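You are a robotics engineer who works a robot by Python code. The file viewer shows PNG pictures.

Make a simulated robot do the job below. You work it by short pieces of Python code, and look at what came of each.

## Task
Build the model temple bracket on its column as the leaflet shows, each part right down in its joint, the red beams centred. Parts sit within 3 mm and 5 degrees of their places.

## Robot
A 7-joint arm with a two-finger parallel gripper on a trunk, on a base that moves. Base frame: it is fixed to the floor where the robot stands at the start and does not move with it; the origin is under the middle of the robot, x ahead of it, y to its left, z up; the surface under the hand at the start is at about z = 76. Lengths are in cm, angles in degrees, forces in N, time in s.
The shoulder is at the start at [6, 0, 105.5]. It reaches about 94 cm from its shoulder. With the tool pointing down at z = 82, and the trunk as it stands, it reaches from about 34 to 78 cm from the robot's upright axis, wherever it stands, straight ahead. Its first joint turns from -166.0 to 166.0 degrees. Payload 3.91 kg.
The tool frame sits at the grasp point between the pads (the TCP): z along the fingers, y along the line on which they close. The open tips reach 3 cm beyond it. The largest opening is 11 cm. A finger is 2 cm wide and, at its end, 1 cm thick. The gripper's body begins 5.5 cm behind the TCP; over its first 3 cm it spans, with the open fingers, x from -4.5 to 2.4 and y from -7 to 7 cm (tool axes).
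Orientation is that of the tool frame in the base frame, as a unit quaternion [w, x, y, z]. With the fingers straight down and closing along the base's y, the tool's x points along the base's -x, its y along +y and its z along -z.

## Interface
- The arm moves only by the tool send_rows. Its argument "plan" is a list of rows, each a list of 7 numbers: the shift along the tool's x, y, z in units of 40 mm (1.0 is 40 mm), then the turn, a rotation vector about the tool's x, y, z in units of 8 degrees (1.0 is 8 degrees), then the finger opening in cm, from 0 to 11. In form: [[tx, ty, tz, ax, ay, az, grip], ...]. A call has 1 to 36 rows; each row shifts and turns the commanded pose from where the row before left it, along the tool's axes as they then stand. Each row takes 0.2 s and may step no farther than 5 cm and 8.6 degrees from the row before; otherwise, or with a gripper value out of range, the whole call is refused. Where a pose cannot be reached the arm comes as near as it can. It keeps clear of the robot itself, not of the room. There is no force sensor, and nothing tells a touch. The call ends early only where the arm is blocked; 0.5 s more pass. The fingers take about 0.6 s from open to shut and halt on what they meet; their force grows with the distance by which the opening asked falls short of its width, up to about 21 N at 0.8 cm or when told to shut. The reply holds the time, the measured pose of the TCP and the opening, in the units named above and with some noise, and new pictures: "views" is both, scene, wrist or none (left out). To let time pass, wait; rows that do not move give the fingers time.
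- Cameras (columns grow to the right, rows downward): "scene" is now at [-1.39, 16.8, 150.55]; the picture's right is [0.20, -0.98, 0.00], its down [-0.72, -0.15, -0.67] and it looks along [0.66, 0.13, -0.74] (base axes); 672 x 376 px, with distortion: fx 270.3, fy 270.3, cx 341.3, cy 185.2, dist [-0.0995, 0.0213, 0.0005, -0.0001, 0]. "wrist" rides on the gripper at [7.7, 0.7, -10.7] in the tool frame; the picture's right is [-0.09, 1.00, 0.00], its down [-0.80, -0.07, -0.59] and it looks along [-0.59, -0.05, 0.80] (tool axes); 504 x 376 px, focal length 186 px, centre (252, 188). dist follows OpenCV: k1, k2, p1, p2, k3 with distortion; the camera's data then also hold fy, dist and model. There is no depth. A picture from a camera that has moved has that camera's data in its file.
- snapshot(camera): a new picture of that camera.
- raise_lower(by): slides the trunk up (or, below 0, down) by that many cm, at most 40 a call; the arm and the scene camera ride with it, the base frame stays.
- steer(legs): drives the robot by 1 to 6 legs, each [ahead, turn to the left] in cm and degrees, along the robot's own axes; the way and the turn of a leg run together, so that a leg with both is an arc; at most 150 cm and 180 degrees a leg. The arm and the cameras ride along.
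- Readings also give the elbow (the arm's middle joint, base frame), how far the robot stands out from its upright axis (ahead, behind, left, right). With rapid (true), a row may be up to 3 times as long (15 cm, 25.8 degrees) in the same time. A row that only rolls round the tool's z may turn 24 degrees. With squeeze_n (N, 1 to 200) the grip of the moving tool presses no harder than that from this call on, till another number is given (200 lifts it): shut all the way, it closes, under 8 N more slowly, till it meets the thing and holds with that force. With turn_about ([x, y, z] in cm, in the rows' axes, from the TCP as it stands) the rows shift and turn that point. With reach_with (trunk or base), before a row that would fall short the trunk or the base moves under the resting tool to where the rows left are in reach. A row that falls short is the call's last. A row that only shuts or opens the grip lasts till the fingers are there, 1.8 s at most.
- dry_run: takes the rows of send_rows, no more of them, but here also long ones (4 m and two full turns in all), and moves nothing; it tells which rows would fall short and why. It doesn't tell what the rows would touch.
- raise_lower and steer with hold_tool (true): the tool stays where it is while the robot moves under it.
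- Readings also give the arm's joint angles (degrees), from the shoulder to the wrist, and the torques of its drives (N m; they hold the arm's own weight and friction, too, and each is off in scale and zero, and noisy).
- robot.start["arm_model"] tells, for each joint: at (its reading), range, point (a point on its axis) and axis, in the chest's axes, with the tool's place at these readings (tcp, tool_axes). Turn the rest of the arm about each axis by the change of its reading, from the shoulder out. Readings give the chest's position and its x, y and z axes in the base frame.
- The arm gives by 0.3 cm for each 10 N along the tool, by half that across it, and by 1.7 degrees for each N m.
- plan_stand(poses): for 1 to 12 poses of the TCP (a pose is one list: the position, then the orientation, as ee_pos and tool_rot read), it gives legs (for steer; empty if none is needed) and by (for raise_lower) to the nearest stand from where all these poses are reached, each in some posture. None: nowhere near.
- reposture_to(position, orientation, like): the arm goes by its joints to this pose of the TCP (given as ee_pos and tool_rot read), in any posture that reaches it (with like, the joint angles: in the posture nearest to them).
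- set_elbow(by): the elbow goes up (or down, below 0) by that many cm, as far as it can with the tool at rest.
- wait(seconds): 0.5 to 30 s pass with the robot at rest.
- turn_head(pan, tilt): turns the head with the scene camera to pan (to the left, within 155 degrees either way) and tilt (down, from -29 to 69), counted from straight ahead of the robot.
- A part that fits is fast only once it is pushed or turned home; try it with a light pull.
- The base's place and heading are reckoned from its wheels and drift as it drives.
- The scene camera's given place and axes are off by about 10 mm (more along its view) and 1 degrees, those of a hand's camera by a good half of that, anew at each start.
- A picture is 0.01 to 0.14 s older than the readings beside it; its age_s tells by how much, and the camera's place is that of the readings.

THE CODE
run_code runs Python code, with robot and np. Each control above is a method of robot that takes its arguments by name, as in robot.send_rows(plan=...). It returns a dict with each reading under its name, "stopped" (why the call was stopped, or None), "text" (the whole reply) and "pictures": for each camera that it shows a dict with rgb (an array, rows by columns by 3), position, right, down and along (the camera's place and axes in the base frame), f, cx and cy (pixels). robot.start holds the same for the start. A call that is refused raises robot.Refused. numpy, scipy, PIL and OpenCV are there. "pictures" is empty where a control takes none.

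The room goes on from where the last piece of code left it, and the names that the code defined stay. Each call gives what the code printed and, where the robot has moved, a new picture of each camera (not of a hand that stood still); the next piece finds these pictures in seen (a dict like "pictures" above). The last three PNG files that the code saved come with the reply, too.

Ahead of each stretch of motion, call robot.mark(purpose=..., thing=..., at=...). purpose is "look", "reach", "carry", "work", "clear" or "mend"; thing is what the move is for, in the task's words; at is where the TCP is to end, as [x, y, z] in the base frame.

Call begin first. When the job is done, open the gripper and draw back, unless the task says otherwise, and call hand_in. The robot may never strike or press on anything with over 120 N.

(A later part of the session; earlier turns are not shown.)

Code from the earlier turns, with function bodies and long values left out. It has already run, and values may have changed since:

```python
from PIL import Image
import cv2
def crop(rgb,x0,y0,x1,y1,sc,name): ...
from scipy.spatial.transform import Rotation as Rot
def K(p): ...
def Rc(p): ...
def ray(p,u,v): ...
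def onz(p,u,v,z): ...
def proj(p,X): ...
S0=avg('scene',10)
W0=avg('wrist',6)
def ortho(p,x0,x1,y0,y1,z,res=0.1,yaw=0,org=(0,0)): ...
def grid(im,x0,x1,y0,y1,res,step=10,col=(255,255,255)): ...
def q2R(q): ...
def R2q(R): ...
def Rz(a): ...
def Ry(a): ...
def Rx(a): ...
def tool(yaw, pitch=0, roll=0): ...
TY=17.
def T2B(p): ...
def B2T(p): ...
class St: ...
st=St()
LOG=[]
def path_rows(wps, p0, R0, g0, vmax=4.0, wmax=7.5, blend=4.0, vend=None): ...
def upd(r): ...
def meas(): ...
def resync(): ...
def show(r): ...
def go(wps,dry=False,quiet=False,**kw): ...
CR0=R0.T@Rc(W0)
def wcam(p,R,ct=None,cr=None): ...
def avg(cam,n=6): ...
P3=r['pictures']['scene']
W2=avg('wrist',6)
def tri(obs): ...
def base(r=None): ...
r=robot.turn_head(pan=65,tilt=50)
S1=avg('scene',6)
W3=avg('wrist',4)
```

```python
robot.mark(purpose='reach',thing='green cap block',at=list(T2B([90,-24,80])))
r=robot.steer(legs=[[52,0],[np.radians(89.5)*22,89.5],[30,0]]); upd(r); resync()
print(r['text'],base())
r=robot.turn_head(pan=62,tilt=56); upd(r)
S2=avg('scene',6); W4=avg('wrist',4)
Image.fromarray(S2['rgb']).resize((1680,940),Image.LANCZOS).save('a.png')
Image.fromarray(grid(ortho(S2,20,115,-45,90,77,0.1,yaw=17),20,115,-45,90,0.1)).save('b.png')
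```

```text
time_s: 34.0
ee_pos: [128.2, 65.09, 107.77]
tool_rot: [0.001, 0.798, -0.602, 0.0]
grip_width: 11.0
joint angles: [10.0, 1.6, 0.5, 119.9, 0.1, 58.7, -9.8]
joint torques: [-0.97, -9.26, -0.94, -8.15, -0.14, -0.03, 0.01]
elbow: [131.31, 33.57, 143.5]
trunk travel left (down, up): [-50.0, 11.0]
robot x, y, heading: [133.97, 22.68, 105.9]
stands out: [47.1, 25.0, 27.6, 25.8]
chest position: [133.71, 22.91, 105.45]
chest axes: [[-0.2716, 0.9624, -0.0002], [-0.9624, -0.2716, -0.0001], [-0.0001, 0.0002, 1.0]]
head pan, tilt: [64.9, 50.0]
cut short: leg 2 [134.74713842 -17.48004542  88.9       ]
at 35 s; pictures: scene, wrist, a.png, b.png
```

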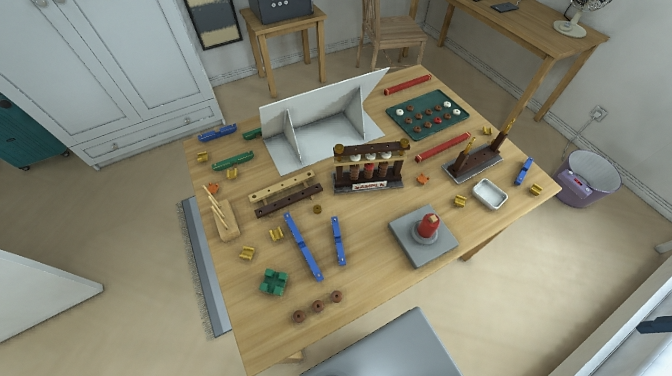

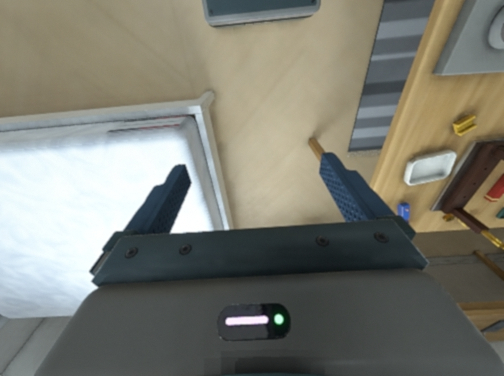

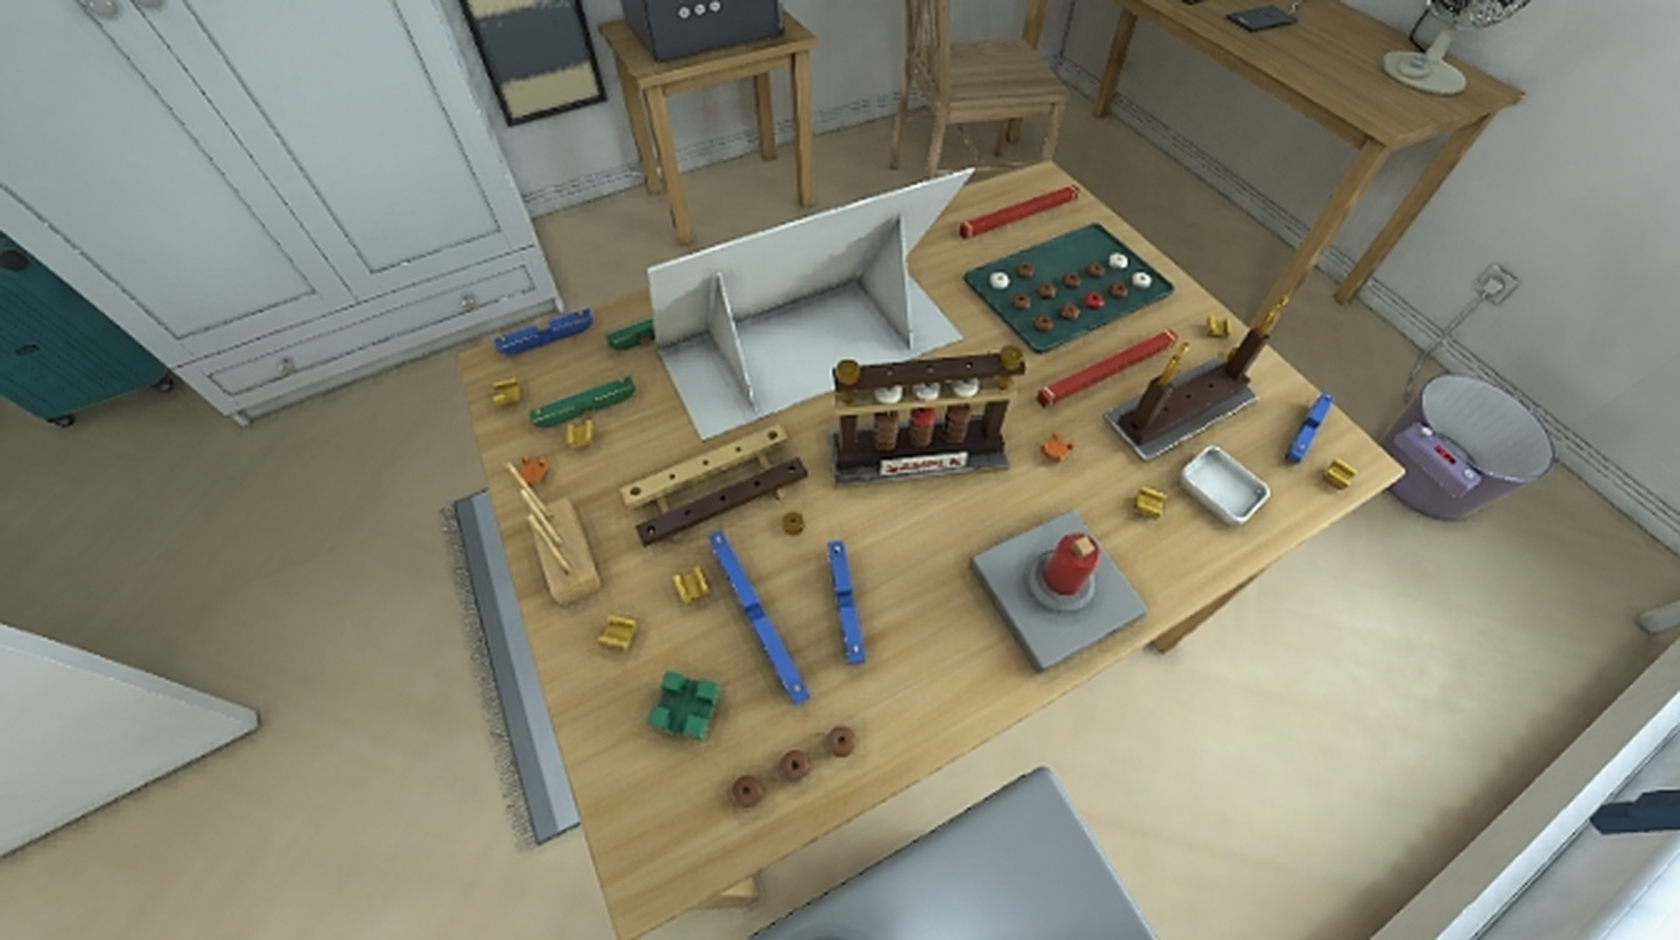

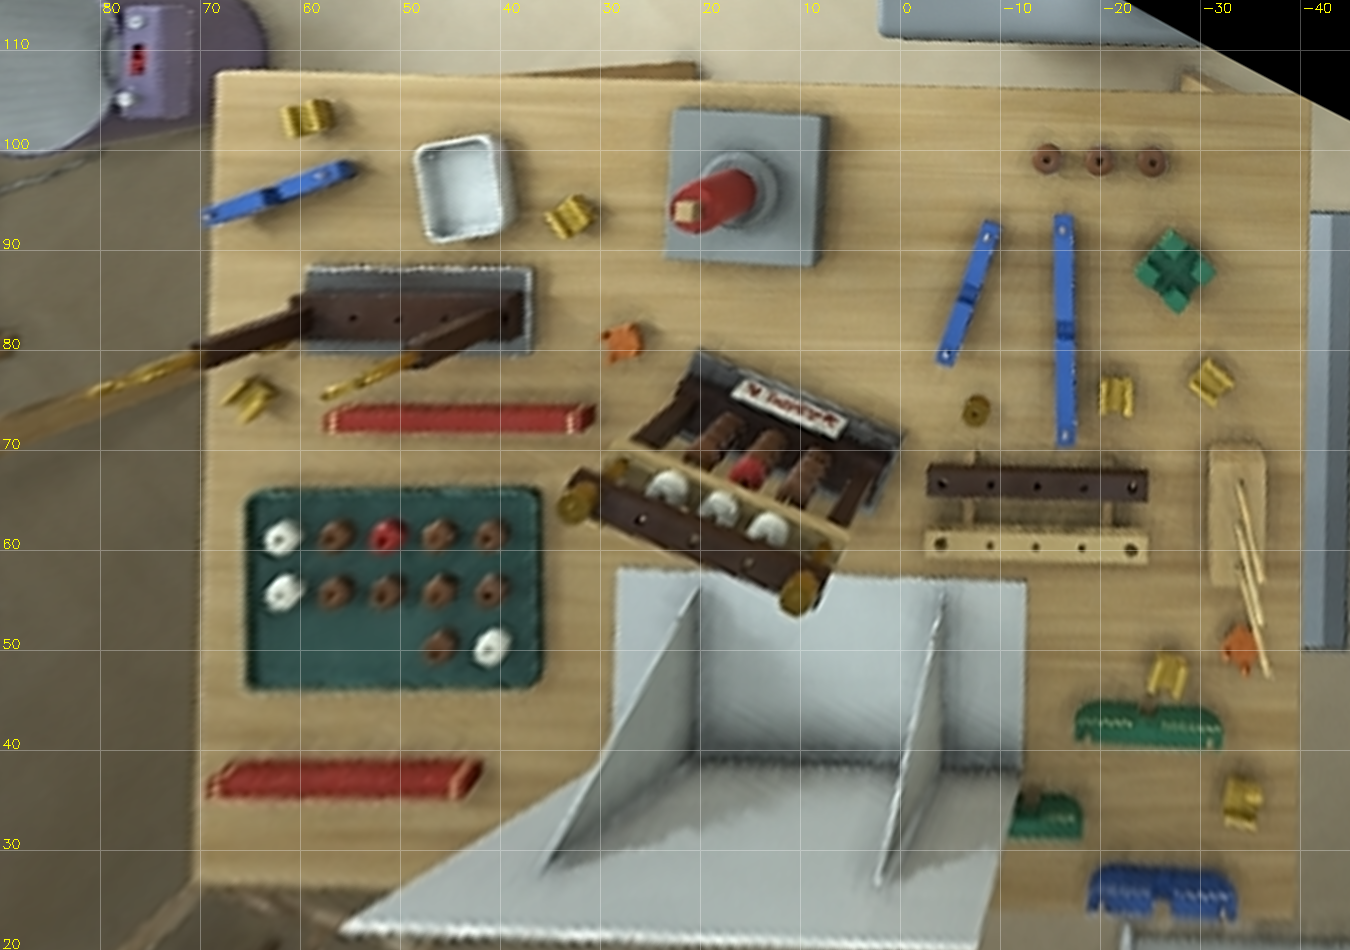

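```python
def TT(yawT,pitch=0,roll=0): return tool(yawT+TY,pitch,roll)
VIEWS={}
def grab(name,n=6,scene=False):
    p=avg('wrist',n); p.pop('rs'); p.pop('allpos'); p['cmd']=(st.p.copy(),st.R.copy()); p['meas']=meas(); p['grip']=st.r['grip_width']; p['base']=base()
    VIEWS[name]=p
    if scene:
        s=avg('scene',n); s.pop('rs'); s.pop('allpos'); VIEWS[name+'_s']=s
    return p
def big(p,name,box=None,sc=3):
    box=box or (0,0,p['rgb'].shape[1],p['rgb'].shape[0]); crop(p['rgb'],*box,sc,name)
robot.mark(purpose='reach',thing='green cap block',at=list(T2B([88,-27,80])))
r=go([(T2B([103,12,101]),TT(150),None)])
v=grab('col1')
for i in range(3):
    r=robot.wait(seconds=0.5); upd(r); q=robot.snapshot(camera='wrist')['pictures']['wrist']; print(r['ee_pos'],r['tool_rot'],q['position'],q['right'],q['along'])
big(v,'a.png',(100,0,400,240),5)
```

```text
t 38.9 stop None p [ 95.19  41.14 101.14] err [ 0.2  -0.45  0.14] rot err [ 0.13  0.1  -0.1 ] grip 11.0 J [-26.2, 11.7, 32.4, 121.9, -8.5, 48.4, 2.6] tq [-0.65, -10.37, 0.46, -6.89, -0.22, 0.01, -0.01]
[95.14, 41.16, 101.1] [-0.001, 0.993, -0.114, -0.001] [102.53  38.66 111.94] [-3.101e-01 -9.507e-01  1.000e-04] [-0.5665  0.1847 -0.8031]
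[95.14, 41.15, 101.11] [-0.001, 0.993, -0.114, -0.001] [102.54  38.66 111.94] [-3.100e-01 -9.507e-01  1.000e-04] [-0.5666  0.1846 -0.803 ]
[95.14, 41.15, 101.11] [-0.001, 0.993, -0.114, -0.001] [102.54  38.66 111.94] [-3.101e-01 -9.507e-01  1.000e-04] [-0.5666  0.1847 -0.803 ]
at 40 s; pictures: scene, wrist, a.png
```

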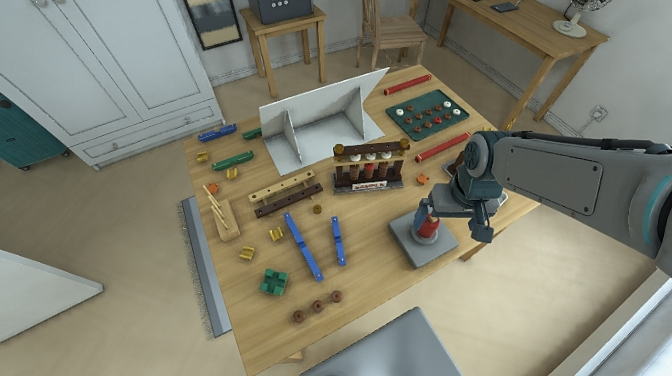

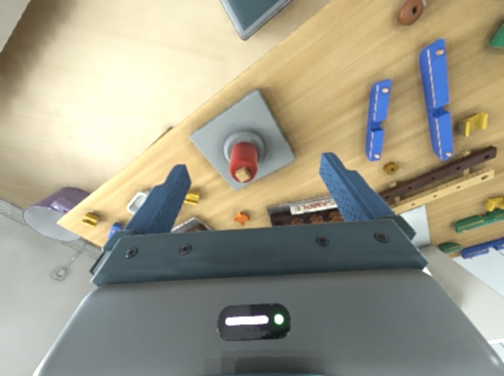

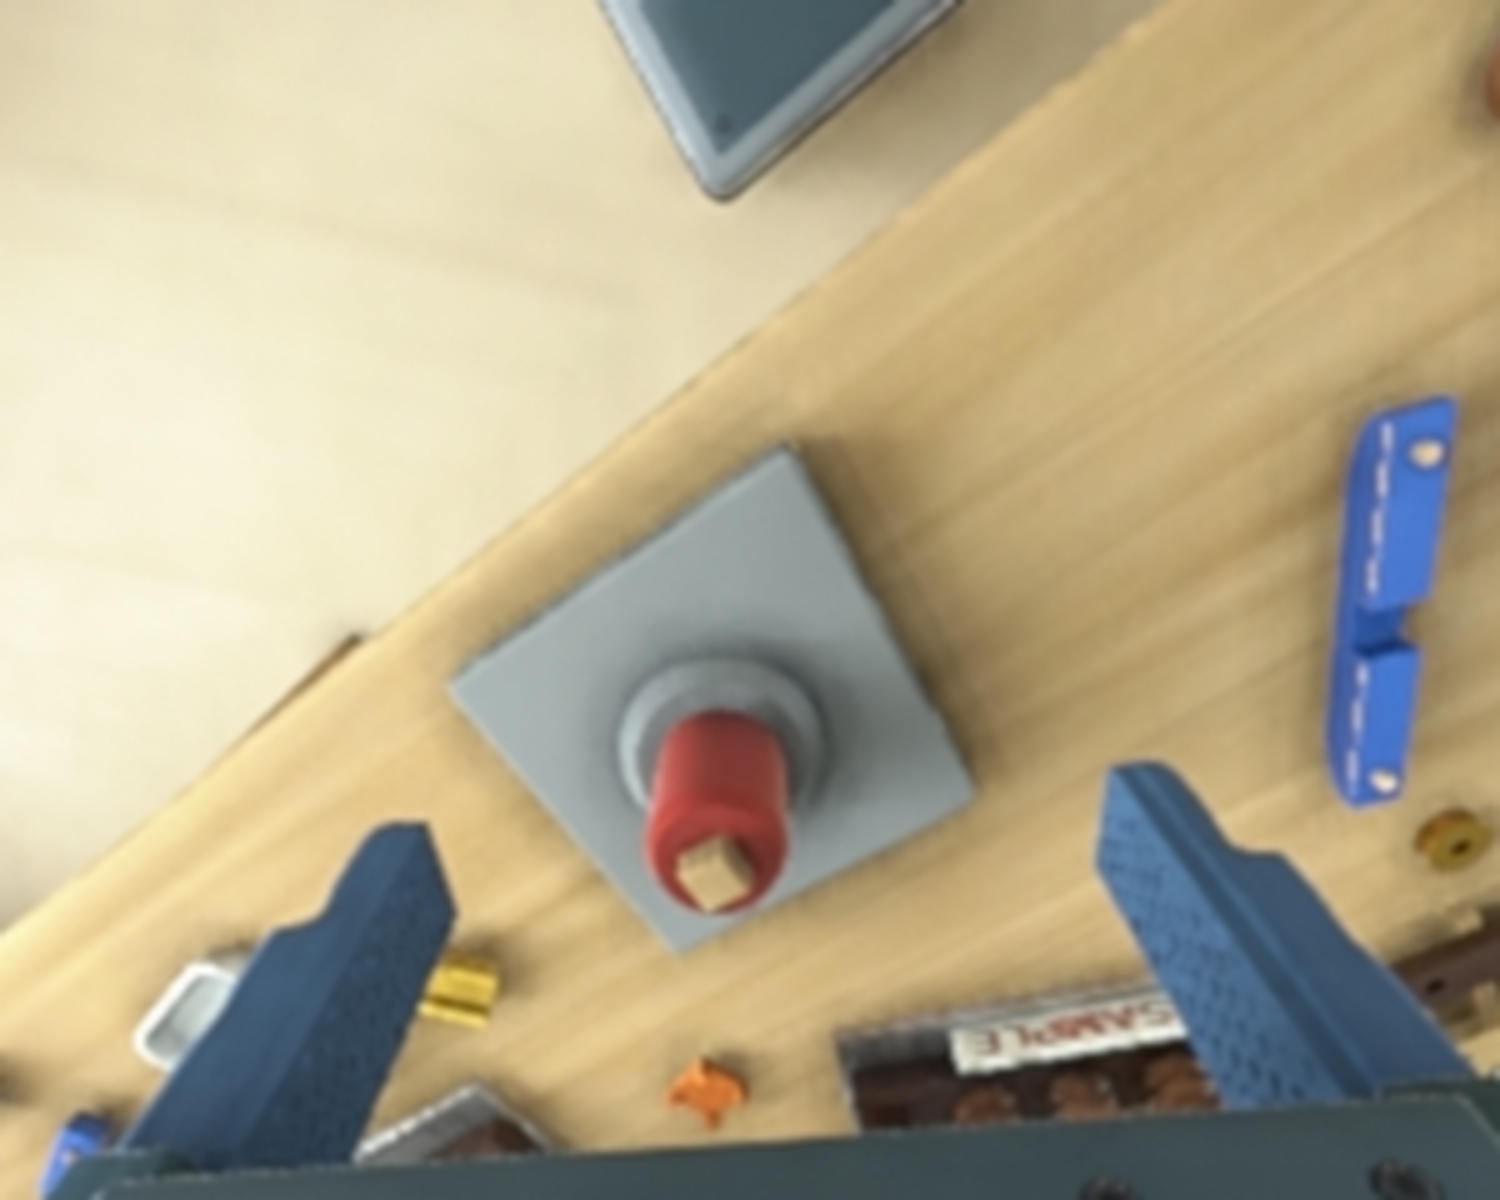

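```python
print(meas()[1].T@(np.array(q['position'])-meas()[0]), (meas()[1].T@Rc(q)).T)
v=grab('col1')
r=go([(T2B([94,-14,92]),TT(195),None)])
v=grab('cap1'); print(meas()[1].T@(np.array(v['position'])-meas()[0]), (meas()[1].T@Rc(v)).T)
big(v,'a.png',(0,0,504,240),3)
r=go([(T2B([89.5,-26,87]),TT(222),None)])
v=grab('cap2',scene=True); print(meas()[1].T@(np.array(v['position'])-meas()[0]), (meas()[1].T@Rc(v)).T)
big(v,'b.png',(150,20,360,200),7)
```

```text
[  7.74773916   0.72915331 -10.84849637] [[-0.08657748  0.99624372 -0.00167201]
 [-0.80134405 -0.07063689 -0.59401864]
 [-0.59190544 -0.05008878  0.80444954]]
t 42.9 stop None p [93.92 13.75 92.29] err [-0.07 -0.34  0.29] rot err [ 0.17 -0.19  0.05] grip 11.0 J [-61.6, 27.6, 40.4, 122.9, -28.4, 39.1, 15.3] tq [-0.9, -13.37, 1.62, -5.53, -0.23, 0.12, 0.02]
[  7.74169857   0.79735909 -10.60671588] [[-0.09009597  0.99593199 -0.00147822]
 [-0.80009879 -0.07326381 -0.59537748]
 [-0.59306378 -0.05245839  0.80344475]]
t 44.5 stop None p [93.02  1.02 87.36] err [-0.17 -0.28  0.36] rot err [ 0.06 -0.1  -0.08] grip 11.0 J [-78.8, 42.1, 40.3, 110.5, -39.8, 42.5, 9.4] tq [-1.44, -17.53, 3.0, -5.39, -0.29, -0.07, 0.01]
[  7.63818526   0.77731016 -10.71596075] [[-8.83214268e-02  9.96092027e-01  7.24136264e-06]
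 [-8.02042633e-01 -7.11111560e-02 -5.93018396e-01]
 [-5.90700381e-01 -5.23820388e-02  8.05188911e-01]]
at 44 s; pictures: scene, wrist, a.png, b.png
```

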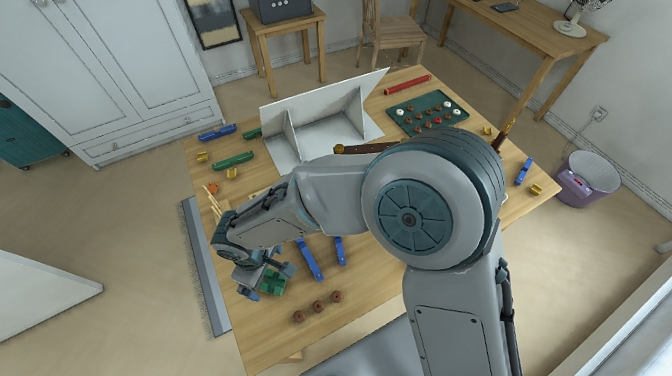

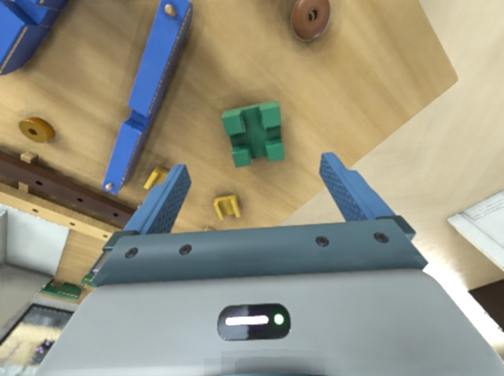

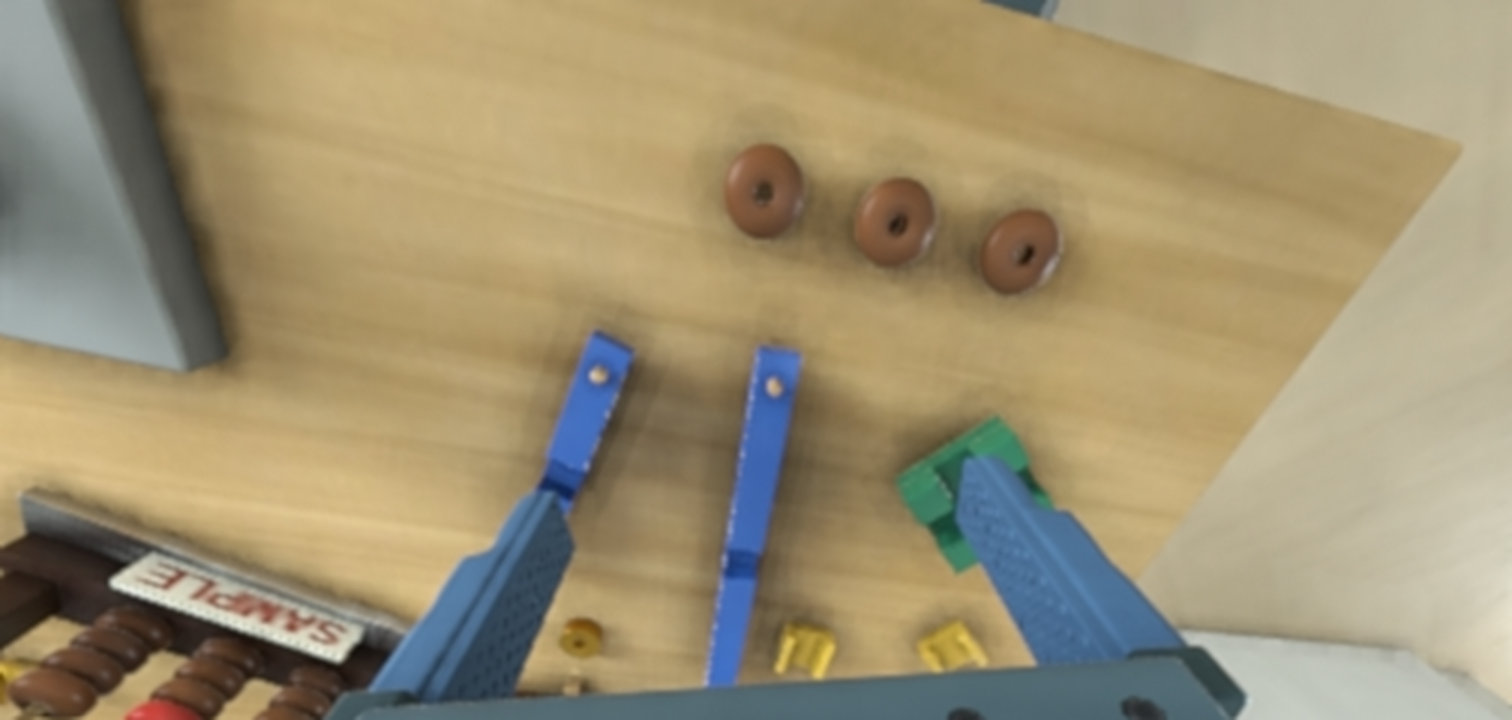

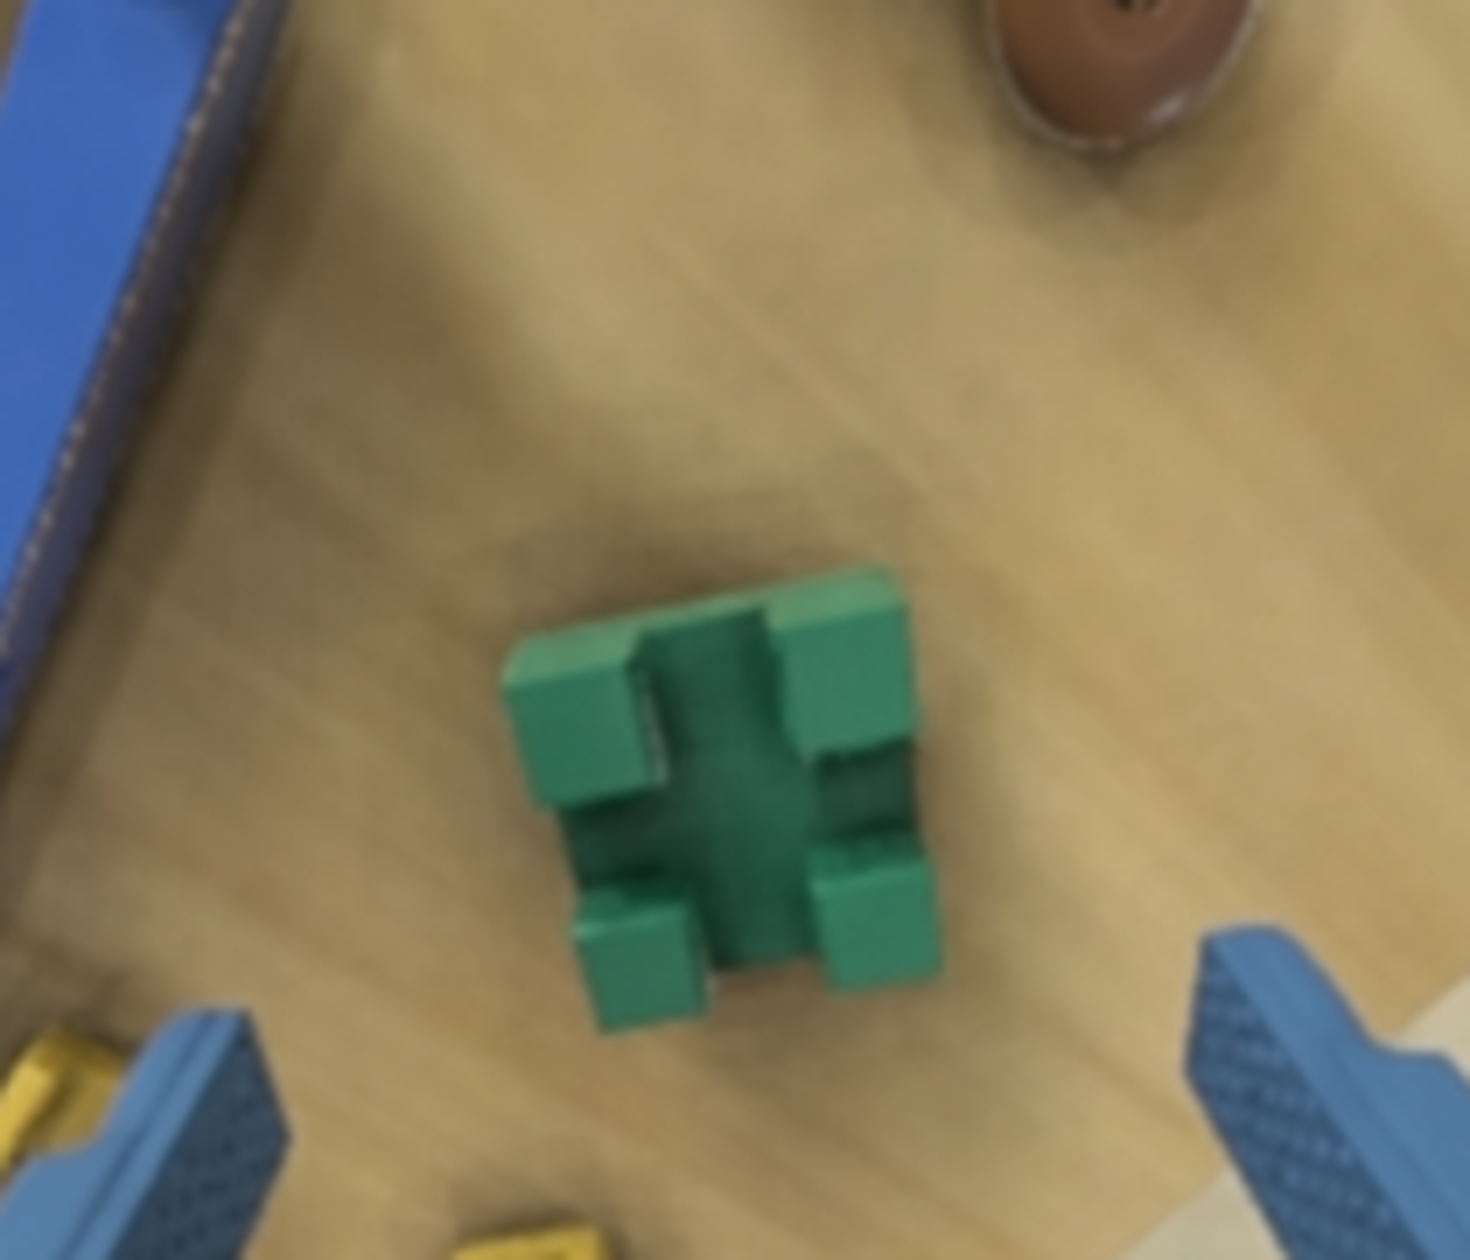

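```python
CTn=np.array([7.73,0.70,-10.74])
Ms=[VIEWS[k]['meas'][1].T@Rc(VIEWS[k]) for k in('col1','cap1','cap2')]+[CR0]
CRn=Rot.from_matrix(Ms).mean().as_matrix()
for k in('col1','cap1','cap2'):
    v=VIEWS[k]; Rt=Rc(v)@CRn.T; pt=v['position']-Rt@CTn
    print(k,(pt-v['cmd'][0]).round(2),(v['meas'][0]-v['cmd'][0]).round(2),np.degrees(Rot.from_matrix(Rt@v['cmd'][1].T).as_rotvec()).round(2),np.degrees(Rot.from_matrix(v['meas'][1]@v['cmd'][1].T).as_rotvec()).round(2))
def px(X,Y,x0,y0,sc): return x0+(X+.5)/sc-.5,y0+(Y+.5)/sc-.5
c1,c2,cl=VIEWS['cap1'],VIEWS['cap2'],VIEWS['col1']
def T_(o):
    X=tri(o); return B2T(X).round(2),[ (proj(p,X)[0]-[u,v]).round(1).tolist() for p,u,v in o]
print('cap near-left top',T_([(c2,*px(502,683,150,20,7)),(c1,*px(900,487,0,0,3))]))
print('long peg',T_([(c2,170,9),(c1,*px(774,386,0,0,3)),(cl,440,52)]))
print('short peg',T_([(c1,*px(598,375,0,0,3)),(cl,*px(1428,452,100,0,5))]))
print('plate corner',T_([(c1,*px(186,370,0,0,3)),(cl,*px(973,795,100,0,5))]))
print('table corner',T_([(c1,*px(1462,148,0,0,3)),(c2,458,79)]))
print('nut',T_([(c1,*px(582,638,0,0,3)),(c2,34,131),(cl,*px(1458,846,100,0,5))]))
for X,Y in((790,442),(450,688),(680,952),(973,795)): print(B2T(onz(cl,*px(X,Y,100,0,5),78.4)).round(2))
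for X,Y in((502,683),(905,605),(942,972),(603,1033)): print(B2T(onz(c2,*px(X,Y,150,20,7),80)).round(2))
F=dict(position=CTn,right=CRn[:,0],down=CRn[:,1],along=CRn[:,2],f=185.9,cx=252,cy=188)
print(proj(F,[[1,5.5,3],[-1,5.5,3],[1,-5.5,3],[-1,-5.5,3]]),[px(X,Y,150,20,7) for X,Y in((1205,935),(1186,1065),(246,1010),(291,1138))])
```

```text
col1 [ 0.15 -0.49  0.22] [ 0.15 -0.44  0.11] [0.1  0.13 0.01] [ 0.13  0.1  -0.1 ]
cap1 [-0.03 -0.42  0.17] [-0.07 -0.34  0.29] [ 0.1  -0.1  -0.04] [ 0.17 -0.19  0.05]
cap2 [-0.15 -0.39  0.33] [-0.17 -0.28  0.36] [ 0.13 -0.08 -0.07] [ 0.06 -0.1  -0.08]
cap near-left top (array([ 89.16, -22.54,  77.71]), [[1.4, -0.9], [-0.7, 0.9]])
long peg (array([ 93.67, -15.16,  78.7 ]), [[-0.9, 1.7], [-0.4, -0.5], [0.5, -0.9]])
short peg (array([92.75, -7.61, 78.47]), [[0.1, -0.3], [0.1, 0.3]])
plate corner (array([89.88, 10.15, 78.2 ]), [[0.2, -1.0], [0.3, 0.6]])
table corner (array([106.45, -40.22,  75.77]), [[0.6, -0.1], [-0.6, -0.1]])
nut (array([74.56, -6.08, 76.66]), [[-0.9, 0.7], [2.5, -1.0], [0.5, 0.2]])
[104.84   9.06  78.4 ]
[105.36  24.04  78.4 ]
[90.66 24.65 78.4 ]
[90.14 10.11 78.4 ]
[ 89.72 -22.38  80.  ]
[ 93.71 -26.07  80.  ]
[ 90.08 -30.08  80.  ]
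[ 86.04 -26.49  80.  ]
[[319.41886819 148.92270324]
 [316.4851455  170.47442317]
 [184.28928453 159.92868378]
 [191.12074179 179.9516057 ]] [(321.7142857142857, 153.14285714285714), (319.0, 171.71428571428572), (184.71428571428572, 163.85714285714286), (191.14285714285714, 182.14285714285714)]
at 44 s; pictures: none, as the robot has not moved
```

```python
from scipy.optimize import least_squares
from scipy.spatial import ConvexHull
from scipy import ndimage as ndi
RT=Rz(-TY)
DELTA=np.zeros(6); FW=185.9
def camT(v,delta=None,f=None):
    # camera (R,t,f) in T frame with mount correction
    if 'dist' in v:
        d=SDELTA if delta is None else delta
    else: d=DELTA if delta is None else delta
    R=RT@Rc(v); t=RT@np.array(v['position'],float)
    return dict(R=R@Rot.from_rotvec(np.radians(d[3:])).as_matrix(),t=t+R@d[:3],f=(v['f'] if 'dist' in v else (f or FW)),cx=v['cx'],cy=v['cy'],dist=v.get('dist'))
SDELTA=np.zeros(6)
def pj(c,X):
    Xc=(np.asarray(X,float)-c['t'])@c['R']; z=np.maximum(Xc[...,2],0.3); x=Xc[...,0]/z;y=Xc[...,1]/z
    d=c['dist']
    if d is not None:
        r2=np.minimum(x*x+y*y,4);k=1+d[0]*r2+d[1]*r2*r2
        x,y=x*k+2*d[2]*x*y+d[3]*(r2+2*x*x),y*k+d[2]*(r2+2*y*y)+2*d[3]*x*y
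    return np.stack([x*c['f']+c['cx'],y*c['f']+c['cy']],-1)
def bp(c,u,v,z):
    Kc=np.array([[c['f'],0,c['cx']],[0,c['f'],c['cy']],[0,0,1.]])
    pt=cv2.undistortPoints(np.array([[[u,v]]],float),Kc,None if c['dist'] is None else np.array(c['dist'],float))[0,0]
    r=c['R']@np.array([pt[0],pt[1],1]); return c['t']+r*(z-c['t'][2])/r[2]
def toolT(v):
    R=RT@Rc(v)@CRn.T; return RT@np.array(v['position'])-R@CTn,R
def box(x0,x1,y0,y1,z0,z1): return np.array([[x,y,z] for x in(x0,x1) for y in(y0,y1) for z in(z0,z1)],float)
def loop(P): P=np.array(P,float); return [np.array([P[i],P[(i+1)%len(P)]]) for i in range(len(P))]
def rect(x0,x1,y0,y1,z): return loop([[x0,y0,z],[x1,y0,z],[x1,y1,z],[x0,y1,z]])
def seg(a,b): return [np.array([a,b],float)]
def circ(cx,cy,z,r,n=12): return loop([[cx+r*np.cos(a),cy+r*np.sin(a),z] for a in np.arange(n)*2*np.pi/n])
def cyl(cx,cy,z0,z1,r0,r1=None,n=12):
    r1=r0 if r1 is None else r1
    return np.array([[cx+r*np.cos(a),cy+r*np.sin(a),z] for a in np.arange(n)*2*np.pi/n for z,r in((z0,r0),(z1,r1))])
def xf(m,p,R):
    E,S=m; return np.array(E)@R.T+p,[s@R.T+p for s in S]
def hidden(o,P,solids,eps=0.06):
    D=P-o; L=np.linalg.norm(D,axis=1); hid=np.zeros(len(P),bool)
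    for s in solids:
        eq=ConvexHull(s,qhull_options='QJ').equations; n=eq[:,:3]; d=eq[:,3]+eps
        a=D@n.T; b=-(n@o+d)
        with np.errstate(divide='ignore',invalid='ignore'): t=b/a
        t0=np.where(a<0,t,-np.inf).max(1); t1=np.where(a>0,t,np.inf).min(1)
        hid|=(t0<t1)&(t0<1)&(t1>0)
    return hid
def gripsolids(g):
    S=[]
    for s in(1,-1):
        S+= [box(-1.2,1.2,s*(g/2-.15),s*(g/2+1.2),-1,3.2),box(-1.3,1.3,s*(g/2-.15),s*(g/2+1.75),-6,1.2),box(-1.8,1.8,s*(g/2-.3),s*(g/2+2.0),-6,-3.4)]
    return S
def bodymask(uv): return uv[:,1]>231-(uv[:,0]-130)*0.04-4
def vsolids(v):
    if 'dist' in v: return []
    p,R=toolT(v); return [s@R.T+p for s in gripsolids(v['grip'])]
def fimg(v):
    if 'f32' not in v: v['f32']=v['rgb'].astype(np.float32)
    return v['f32']
def sample(img,uv):
    return cv2.remap(img,uv[...,0].astype(np.float32),uv[...,1].astype(np.float32),cv2.INTER_CUBIC,borderMode=cv2.BORDER_REPLICATE)
def match(v,c,E,S,rng,step=2.0,thr=5,occ=True):
    uv=pj(c,E); ln=np.linalg.norm(uv[:,1]-uv[:,0],axis=1)
    ei=[];tt=[]
    for i,l in enumerate(ln):
        n=int(min((l-2)/step,70))
        if l<2.0: continue
        n=max(n,1); m=min(1.2/l,0.4)
        ei+=[i]*n; tt+=list(m+(1-2*m)*(np.arange(n)+.5)/n)
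    ei=np.array(ei,int);tt=np.array(tt)
    if len(ei)==0: return None
    P=E[ei,0]+(E[ei,1]-E[ei,0])*tt[:,None]; u=pj(c,P); tg=pj(c,P+(E[ei,1]-E[ei,0])*1e-3)-u; tg/=np.linalg.norm(tg,axis=1)[:,None]+1e-12
    H,W=v['rgb'].shape[:2]
    ok=(u[:,0]>3)&(u[:,0]<W-4)&(u[:,1]>3)&(u[:,1]<H-4)&(((P-c['t'])@c['R'])[:,2]>1)
    if 'dist' not in v: ok&=~bodymask(u)
    ok&=~hidden(c['t'],P,list(S)+(vsolids(v) if occ else []))
    ei,tt,u,tg=ei[ok],tt[ok],u[ok],tg[ok]
    if len(ei)==0: return None
    n=np.stack([-tg[:,1],tg[:,0]],1); s=np.arange(-rng-1,rng+1.01,0.125)
    pr=sum(sample(fimg(v),u[:,None]+n[:,None]*s[None,:,None]+tg[:,None]*k) for k in(-0.8,0,0.8))/3
    g=ndi.gaussian_filter1d(pr,4,axis=1,order=1)*8
    gm=g.mean(2,keepdims=True); G=np.sqrt(gm[...,0]**2+3*((g-gm)**2).mean(2))
    pk=(G>=np.roll(G,1,1))&(G>np.roll(G,-1,1))&(np.abs(s)<=rng)[None]
    sc=np.where(pk,G*np.exp(-0.5*(s/(rng*0.7))**2),0); j=sc.argmax(1); ar=np.arange(len(j))
    good=(sc[ar,j]>0)&(G[ar,j]>thr)
    j=np.clip(j,1,len(s)-2); a,b,cc=G[ar,j-1],G[ar,j],G[ar,j+1]; off=s[j]+0.125*0.5*(a-cc)/(a-2*b+cc-1e-9)
    return dict(ei=ei[good],t=tt[good],n=n[good],q=(u+n*off[:,None])[good],w=np.minimum(1,np.sqrt(b[good]/20)),allu=u)
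def fit(scene,P0,free,views,rngs=(4,3,2,1.5,1.2),prior=None,camf=None,verbose=True,extra=None,thr=5,occ=True):
    # scene(P,viewname)->(E,S); P dict of scalars
    P=dict(P0); prior=prior or {}
    camf=camf or (lambda P,k: camT(VIEWS[k]))
    for rng in rngs:
        M={}
        for k in views:
            E,S=scene(P,k); m=match(VIEWS[k],camf(P,k),E,S,rng,thr=thr,occ=occ)
            if m is not None and len(m['ei']): M[k]=m
        def res(x,split=False):
            Q=dict(P); Q.update(zip(free,x)); out=[]
            for k,m in M.items():
                E=scene(Q,k)[0]; X=E[m['ei'],0]+(E[m['ei'],1]-E[m['ei'],0])*m['t'][:,None]
                out.append(((pj(camf(Q,k),X)-m['q'])*m['n']).sum(1)*m['w'])
            if split: return out
            sc=max(0.3,rng*0.2); r=np.concatenate(out); r=np.sign(r)*sc*np.sqrt(np.log1p((r/sc)**2))
            pr=[(Q[k]-(s[0] if isinstance(s,tuple) else P0[k]))/(s[1] if isinstance(s,tuple) else s)*0.6 for k,s in prior.items() if k in free]
            return np.r_[r,pr,(extra(Q) if extra else [])]
        sol=least_squares(res,[P[k] for k in free],x_scale='jac',max_nfev=15,diff_step=None)
        P.update(zip(free,map(float,sol.x)))
    J=sol.jac; cov=np.linalg.pinv(J.T@J)*0.36; sd=np.sqrt(np.diag(cov))
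    if verbose:
        print(' '.join('%s=%.3f(%.2f)'%(k,P[k],s) for k,s in zip(free,sd)))
        print('  ',{k:(len(r),round(float(np.median(np.abs(r))*1.48),2)) for k,r in zip(M,res(sol.x,True))})
    fit.M=M; fit.sd=dict(zip(free,sd))
    return P
def draw(k,ES,name=None,box_=None,sc=6,c=None,M=None,col=(255,0,255),occ=True,gain=1.0):
    v=VIEWS[k]; c=c or camT(v); E,S=ES; H,W=v['rgb'].shape[:2]
    t=np.linspace(0,1,25); L=np.linalg.norm(pj(c,E[:,1])-pj(c,E[:,0]),axis=1)
    P=np.concatenate([e[0]+(e[1]-e[0])*np.linspace(0,1,int(np.clip(l*sc/6,2,400)))[:,None] for e,l in zip(E,L)])
    P=P[((P-c['t'])@c['R'])[:,2]>1]
    P=P[~hidden(c['t'],P,list(S)+(vsolids(v) if occ else []))]; u=pj(c,P)
    if box_ is None:
        ui=u[(u[:,0]>0)&(u[:,0]<W)&(u[:,1]>0)&(u[:,1]<(H if 'dist' in v else 235))]
        box_=(max(0,int(ui[:,0].min())-12),max(0,int(ui[:,1].min())-12),min(W,int(ui[:,0].max())+12),min(H,int(ui[:,1].max())+12))
        sc=int(max(2,min(12,1300//(box_[2]-box_[0]),1000//(box_[3]-box_[1]))))
    x0,y0,x1,y1=box_
    im=np.array(Image.fromarray(np.clip(v['rgb'][y0:y1,x0:x1]*gain,0,255).astype(np.uint8)).resize(((x1-x0)*sc,(y1-y0)*sc),Image.BICUBIC))
    for a in u:
        cv2.circle(im,(int(round((a[0]-x0+.5)*sc-.5)),int(round((a[1]-y0+.5)*sc-.5))),1,col,-1)
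    if M is not None and k in M:
        for a in M[k]['q']: cv2.circle(im,(int(round((a[0]-x0+.5)*sc-.5)),int(round((a[1]-y0+.5)*sc-.5))),1,(0,255,255),-1)
    if name: Image.fromarray(im).save(name)
    return im
def join(*ms): return np.concatenate([m[0] for m in ms]),sum([list(m[1]) for m in ms],[])
def put(m,P,n,z=None): return xf(m,np.array([P[n+'x'],P[n+'y'],P['zt'] if z is None else z]),Rz(P[n+'a']))
def m_plate(P):
    h=P['pw']/2; return rect(-h,h,-h,h,P['ph']),[box(-h,h,-h,h,0,P['ph']),cyl(0,0,0,P['ph']+1,4.2),cyl(0,0,0,P['ch']+1,2.6)]
def m_blue(P,L):
    l=P[L]/2;w=P['aw']/2;h=P['ah'];n=P['nw']/2
    E=[]
    for s in(1,-1): E+=rect(s*n,s*l,-w,w,h)
    return E,[box(n,l,-w,w,0,h),box(-l,-n,-w,w,0,h)]
def m_cap(P):
    a=P['cw']/2;s=P['cs']/2;h=P['cH'];f=P['cf'];E=[];S=[box(-a,a,-a,a,P['cb'],f)]
    for i in(1,-1):
        for j in(1,-1):
            E+=rect(i*s,i*a,j*s,j*a,h); S.append(box(i*s,i*a,j*s,j*a,f,h))
    return E,S
W4['grip']=11; VIEWS['w4']=W4
PP=dict(zt=76,pw=15,ph=2.4,ch=12,px=97.7,py=17,pa=-3,aw=1.8,ah=2.2,nw=2.0,Ls=14.6,Ll=23,b1x=87,b1y=-5.5,b1a=-20,b2x=83.3,b2y=-15.2,b2a=0,cw=5.4,cs=2,cH=4,cf=2.4,cb=1.6,cx=89.9,cy=-26.3,ca=47)
def sc1(P,k): return join(put(m_plate(P),P,'p'),put(m_blue(P,'Ls'),P,'b1'),put(m_blue(P,'Ll'),P,'b2'),put(m_cap(P),P,'c'))
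for k,n in(('col1','a'),('cap1','b'),('cap2','c')): draw(k,sc1(PP,k),n+'.png',(0,0,504,240),3)
```

```text
at 44 s; pictures: a.png, b.png, c.png
```

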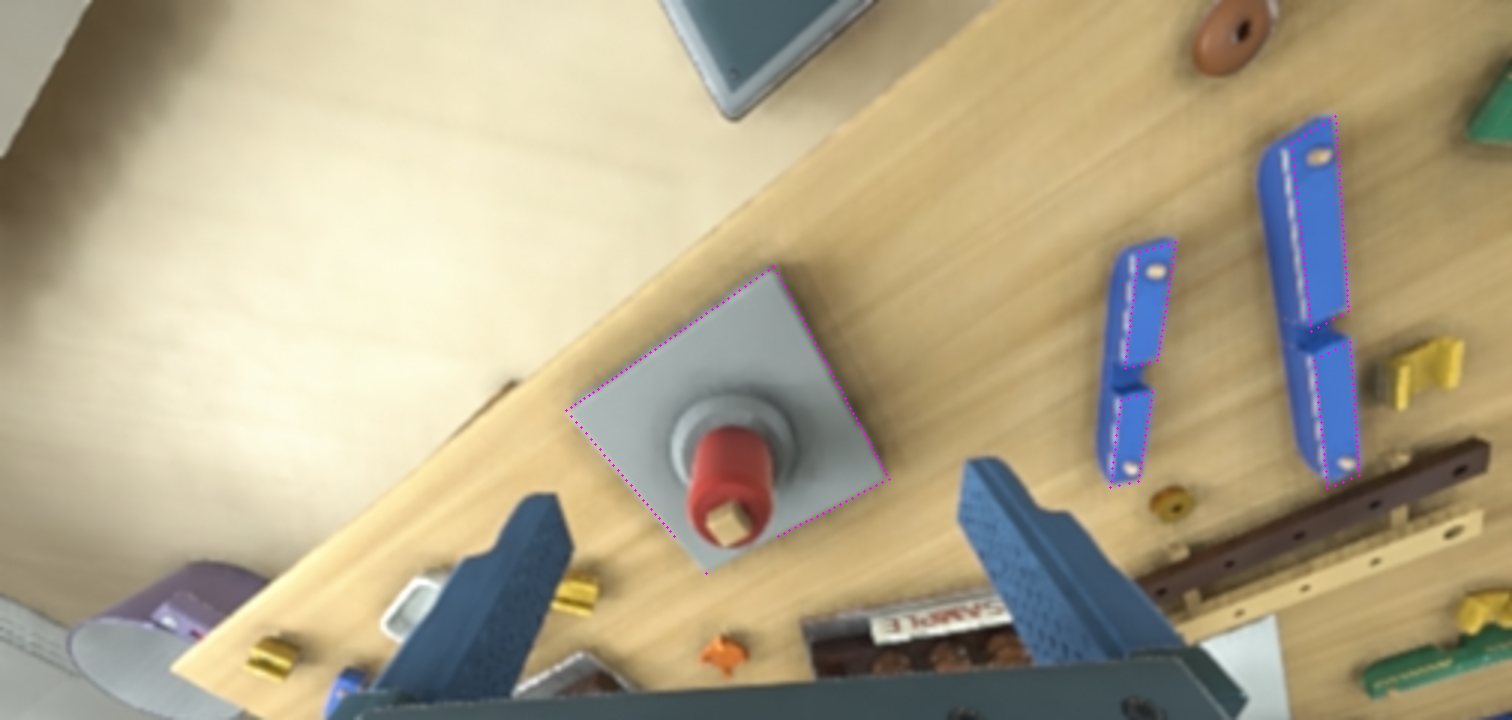

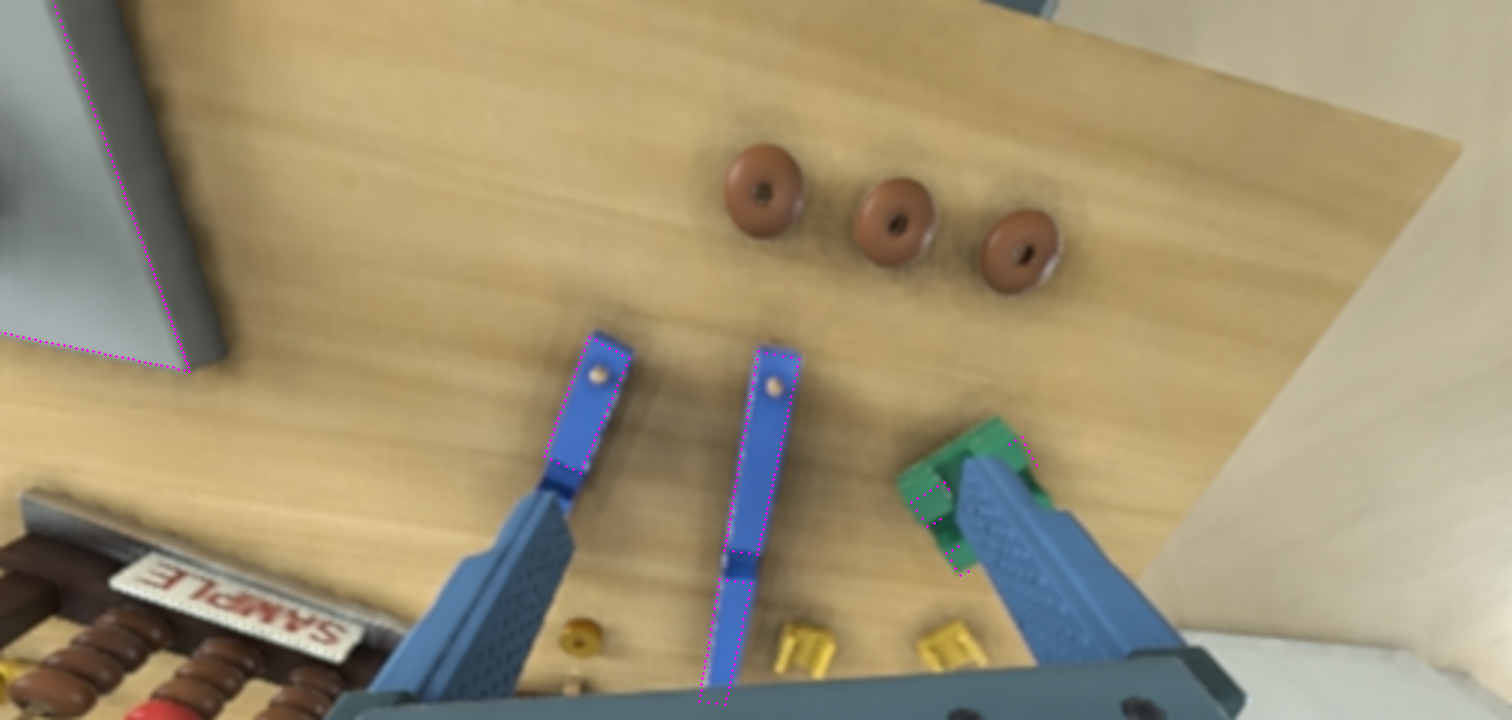

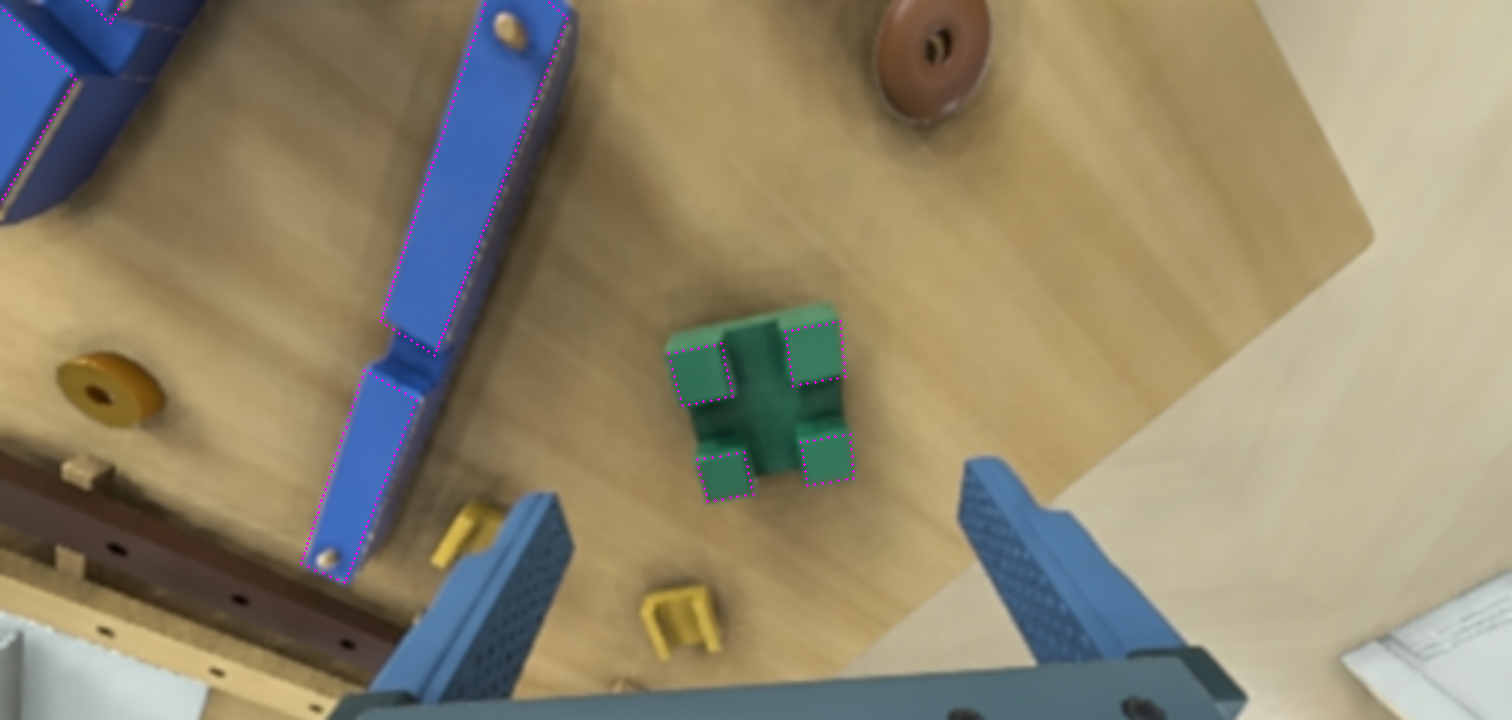

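```python
def m_table(P):
    E=rect(-P['tD'],0,0,P['tW'],0); return xf((E,[]),np.array([P['tx'],P['ty'],P['zt']]),Rz(P['ta']))
DK=['d%d'%i for i in range(6)]
PP.update({k:0. for k in DK}); PP.update(tx=106.5,ty=-40.2,ta=-1,tD=80,tW=110,f=185.9)
def camP(P,k):
    c=camT(VIEWS[k],np.array([P[d] for d in DK]),P['f'])
    if k+'_0' in P:
        e=np.array([P['%s_%d'%(k,i)] for i in range(6)]); c['t']=c['t']+e[:3]; c['R']=Rot.from_rotvec(np.radians(e[3:])).as_matrix()@c['R']
    return c
def sc1(P,k): return join(put(m_plate(P),P,'p'),put(m_blue(P,'Ls'),P,'b1'),put(m_blue(P,'Ll'),P,'b2'),put(m_cap(P),P,'c'),m_table(P))
free='zt pw ph px py pa aw ah nw Ls Ll b1x b1y b1a b2x b2y b2a cw cs cH cx cy ca tx ty ta tW'.split()+DK
pri=dict(d0=.5,d1=.5,d2=.5,d3=.6,d4=.6,d5=.6,zt=0.3,tW=2)
vs=['col1','cap1','cap2','w4']
P1_=fit(sc1,PP,free,vs,rngs=(4,3,2,1.5,1.2),prior=pri,camf=camP)
for k,n in(('col1','a'),('cap1','b'),('cap2','c')): draw(k,sc1(P1_,k),n+'.png',(0,0,504,240),3,c=camP(P1_,k),M=fit.M)
```

```text
zt=75.875(0.26) pw=15.027(0.03) ph=2.691(0.06) px=97.998(0.09) py=17.227(0.10) pa=-3.455(0.19) aw=1.864(0.01) ah=2.862(0.06) nw=1.877(0.03) Ls=14.800(0.07) Ll=23.192(0.09) b1x=87.355(0.08) b1y=-5.396(0.10) b1a=-19.733(0.18) b2x=83.740(0.09) b2y=-14.968(0.10) b2a=0.270(0.14) cw=5.657(0.05) cs=1.998(0.04) cH=3.821(0.14) cx=89.631(0.10) cy=-26.095(0.08) ca=47.482(0.26) tx=106.578(0.08) ty=-40.511(0.08) ta=-1.792(0.13) tW=107.536(0.35) d0=-0.341(0.07) d1=0.118(0.17) d2=-0.338(0.21) d3=0.135(0.07) d4=0.021(0.10) d5=0.552(0.10)
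   {'col1': (388, 0.3), 'cap1': (305, 0.34), 'cap2': (384, 0.21), 'w4': (96, 0.09)}
at 44 s; pictures: a.png, b.png, c.png
```

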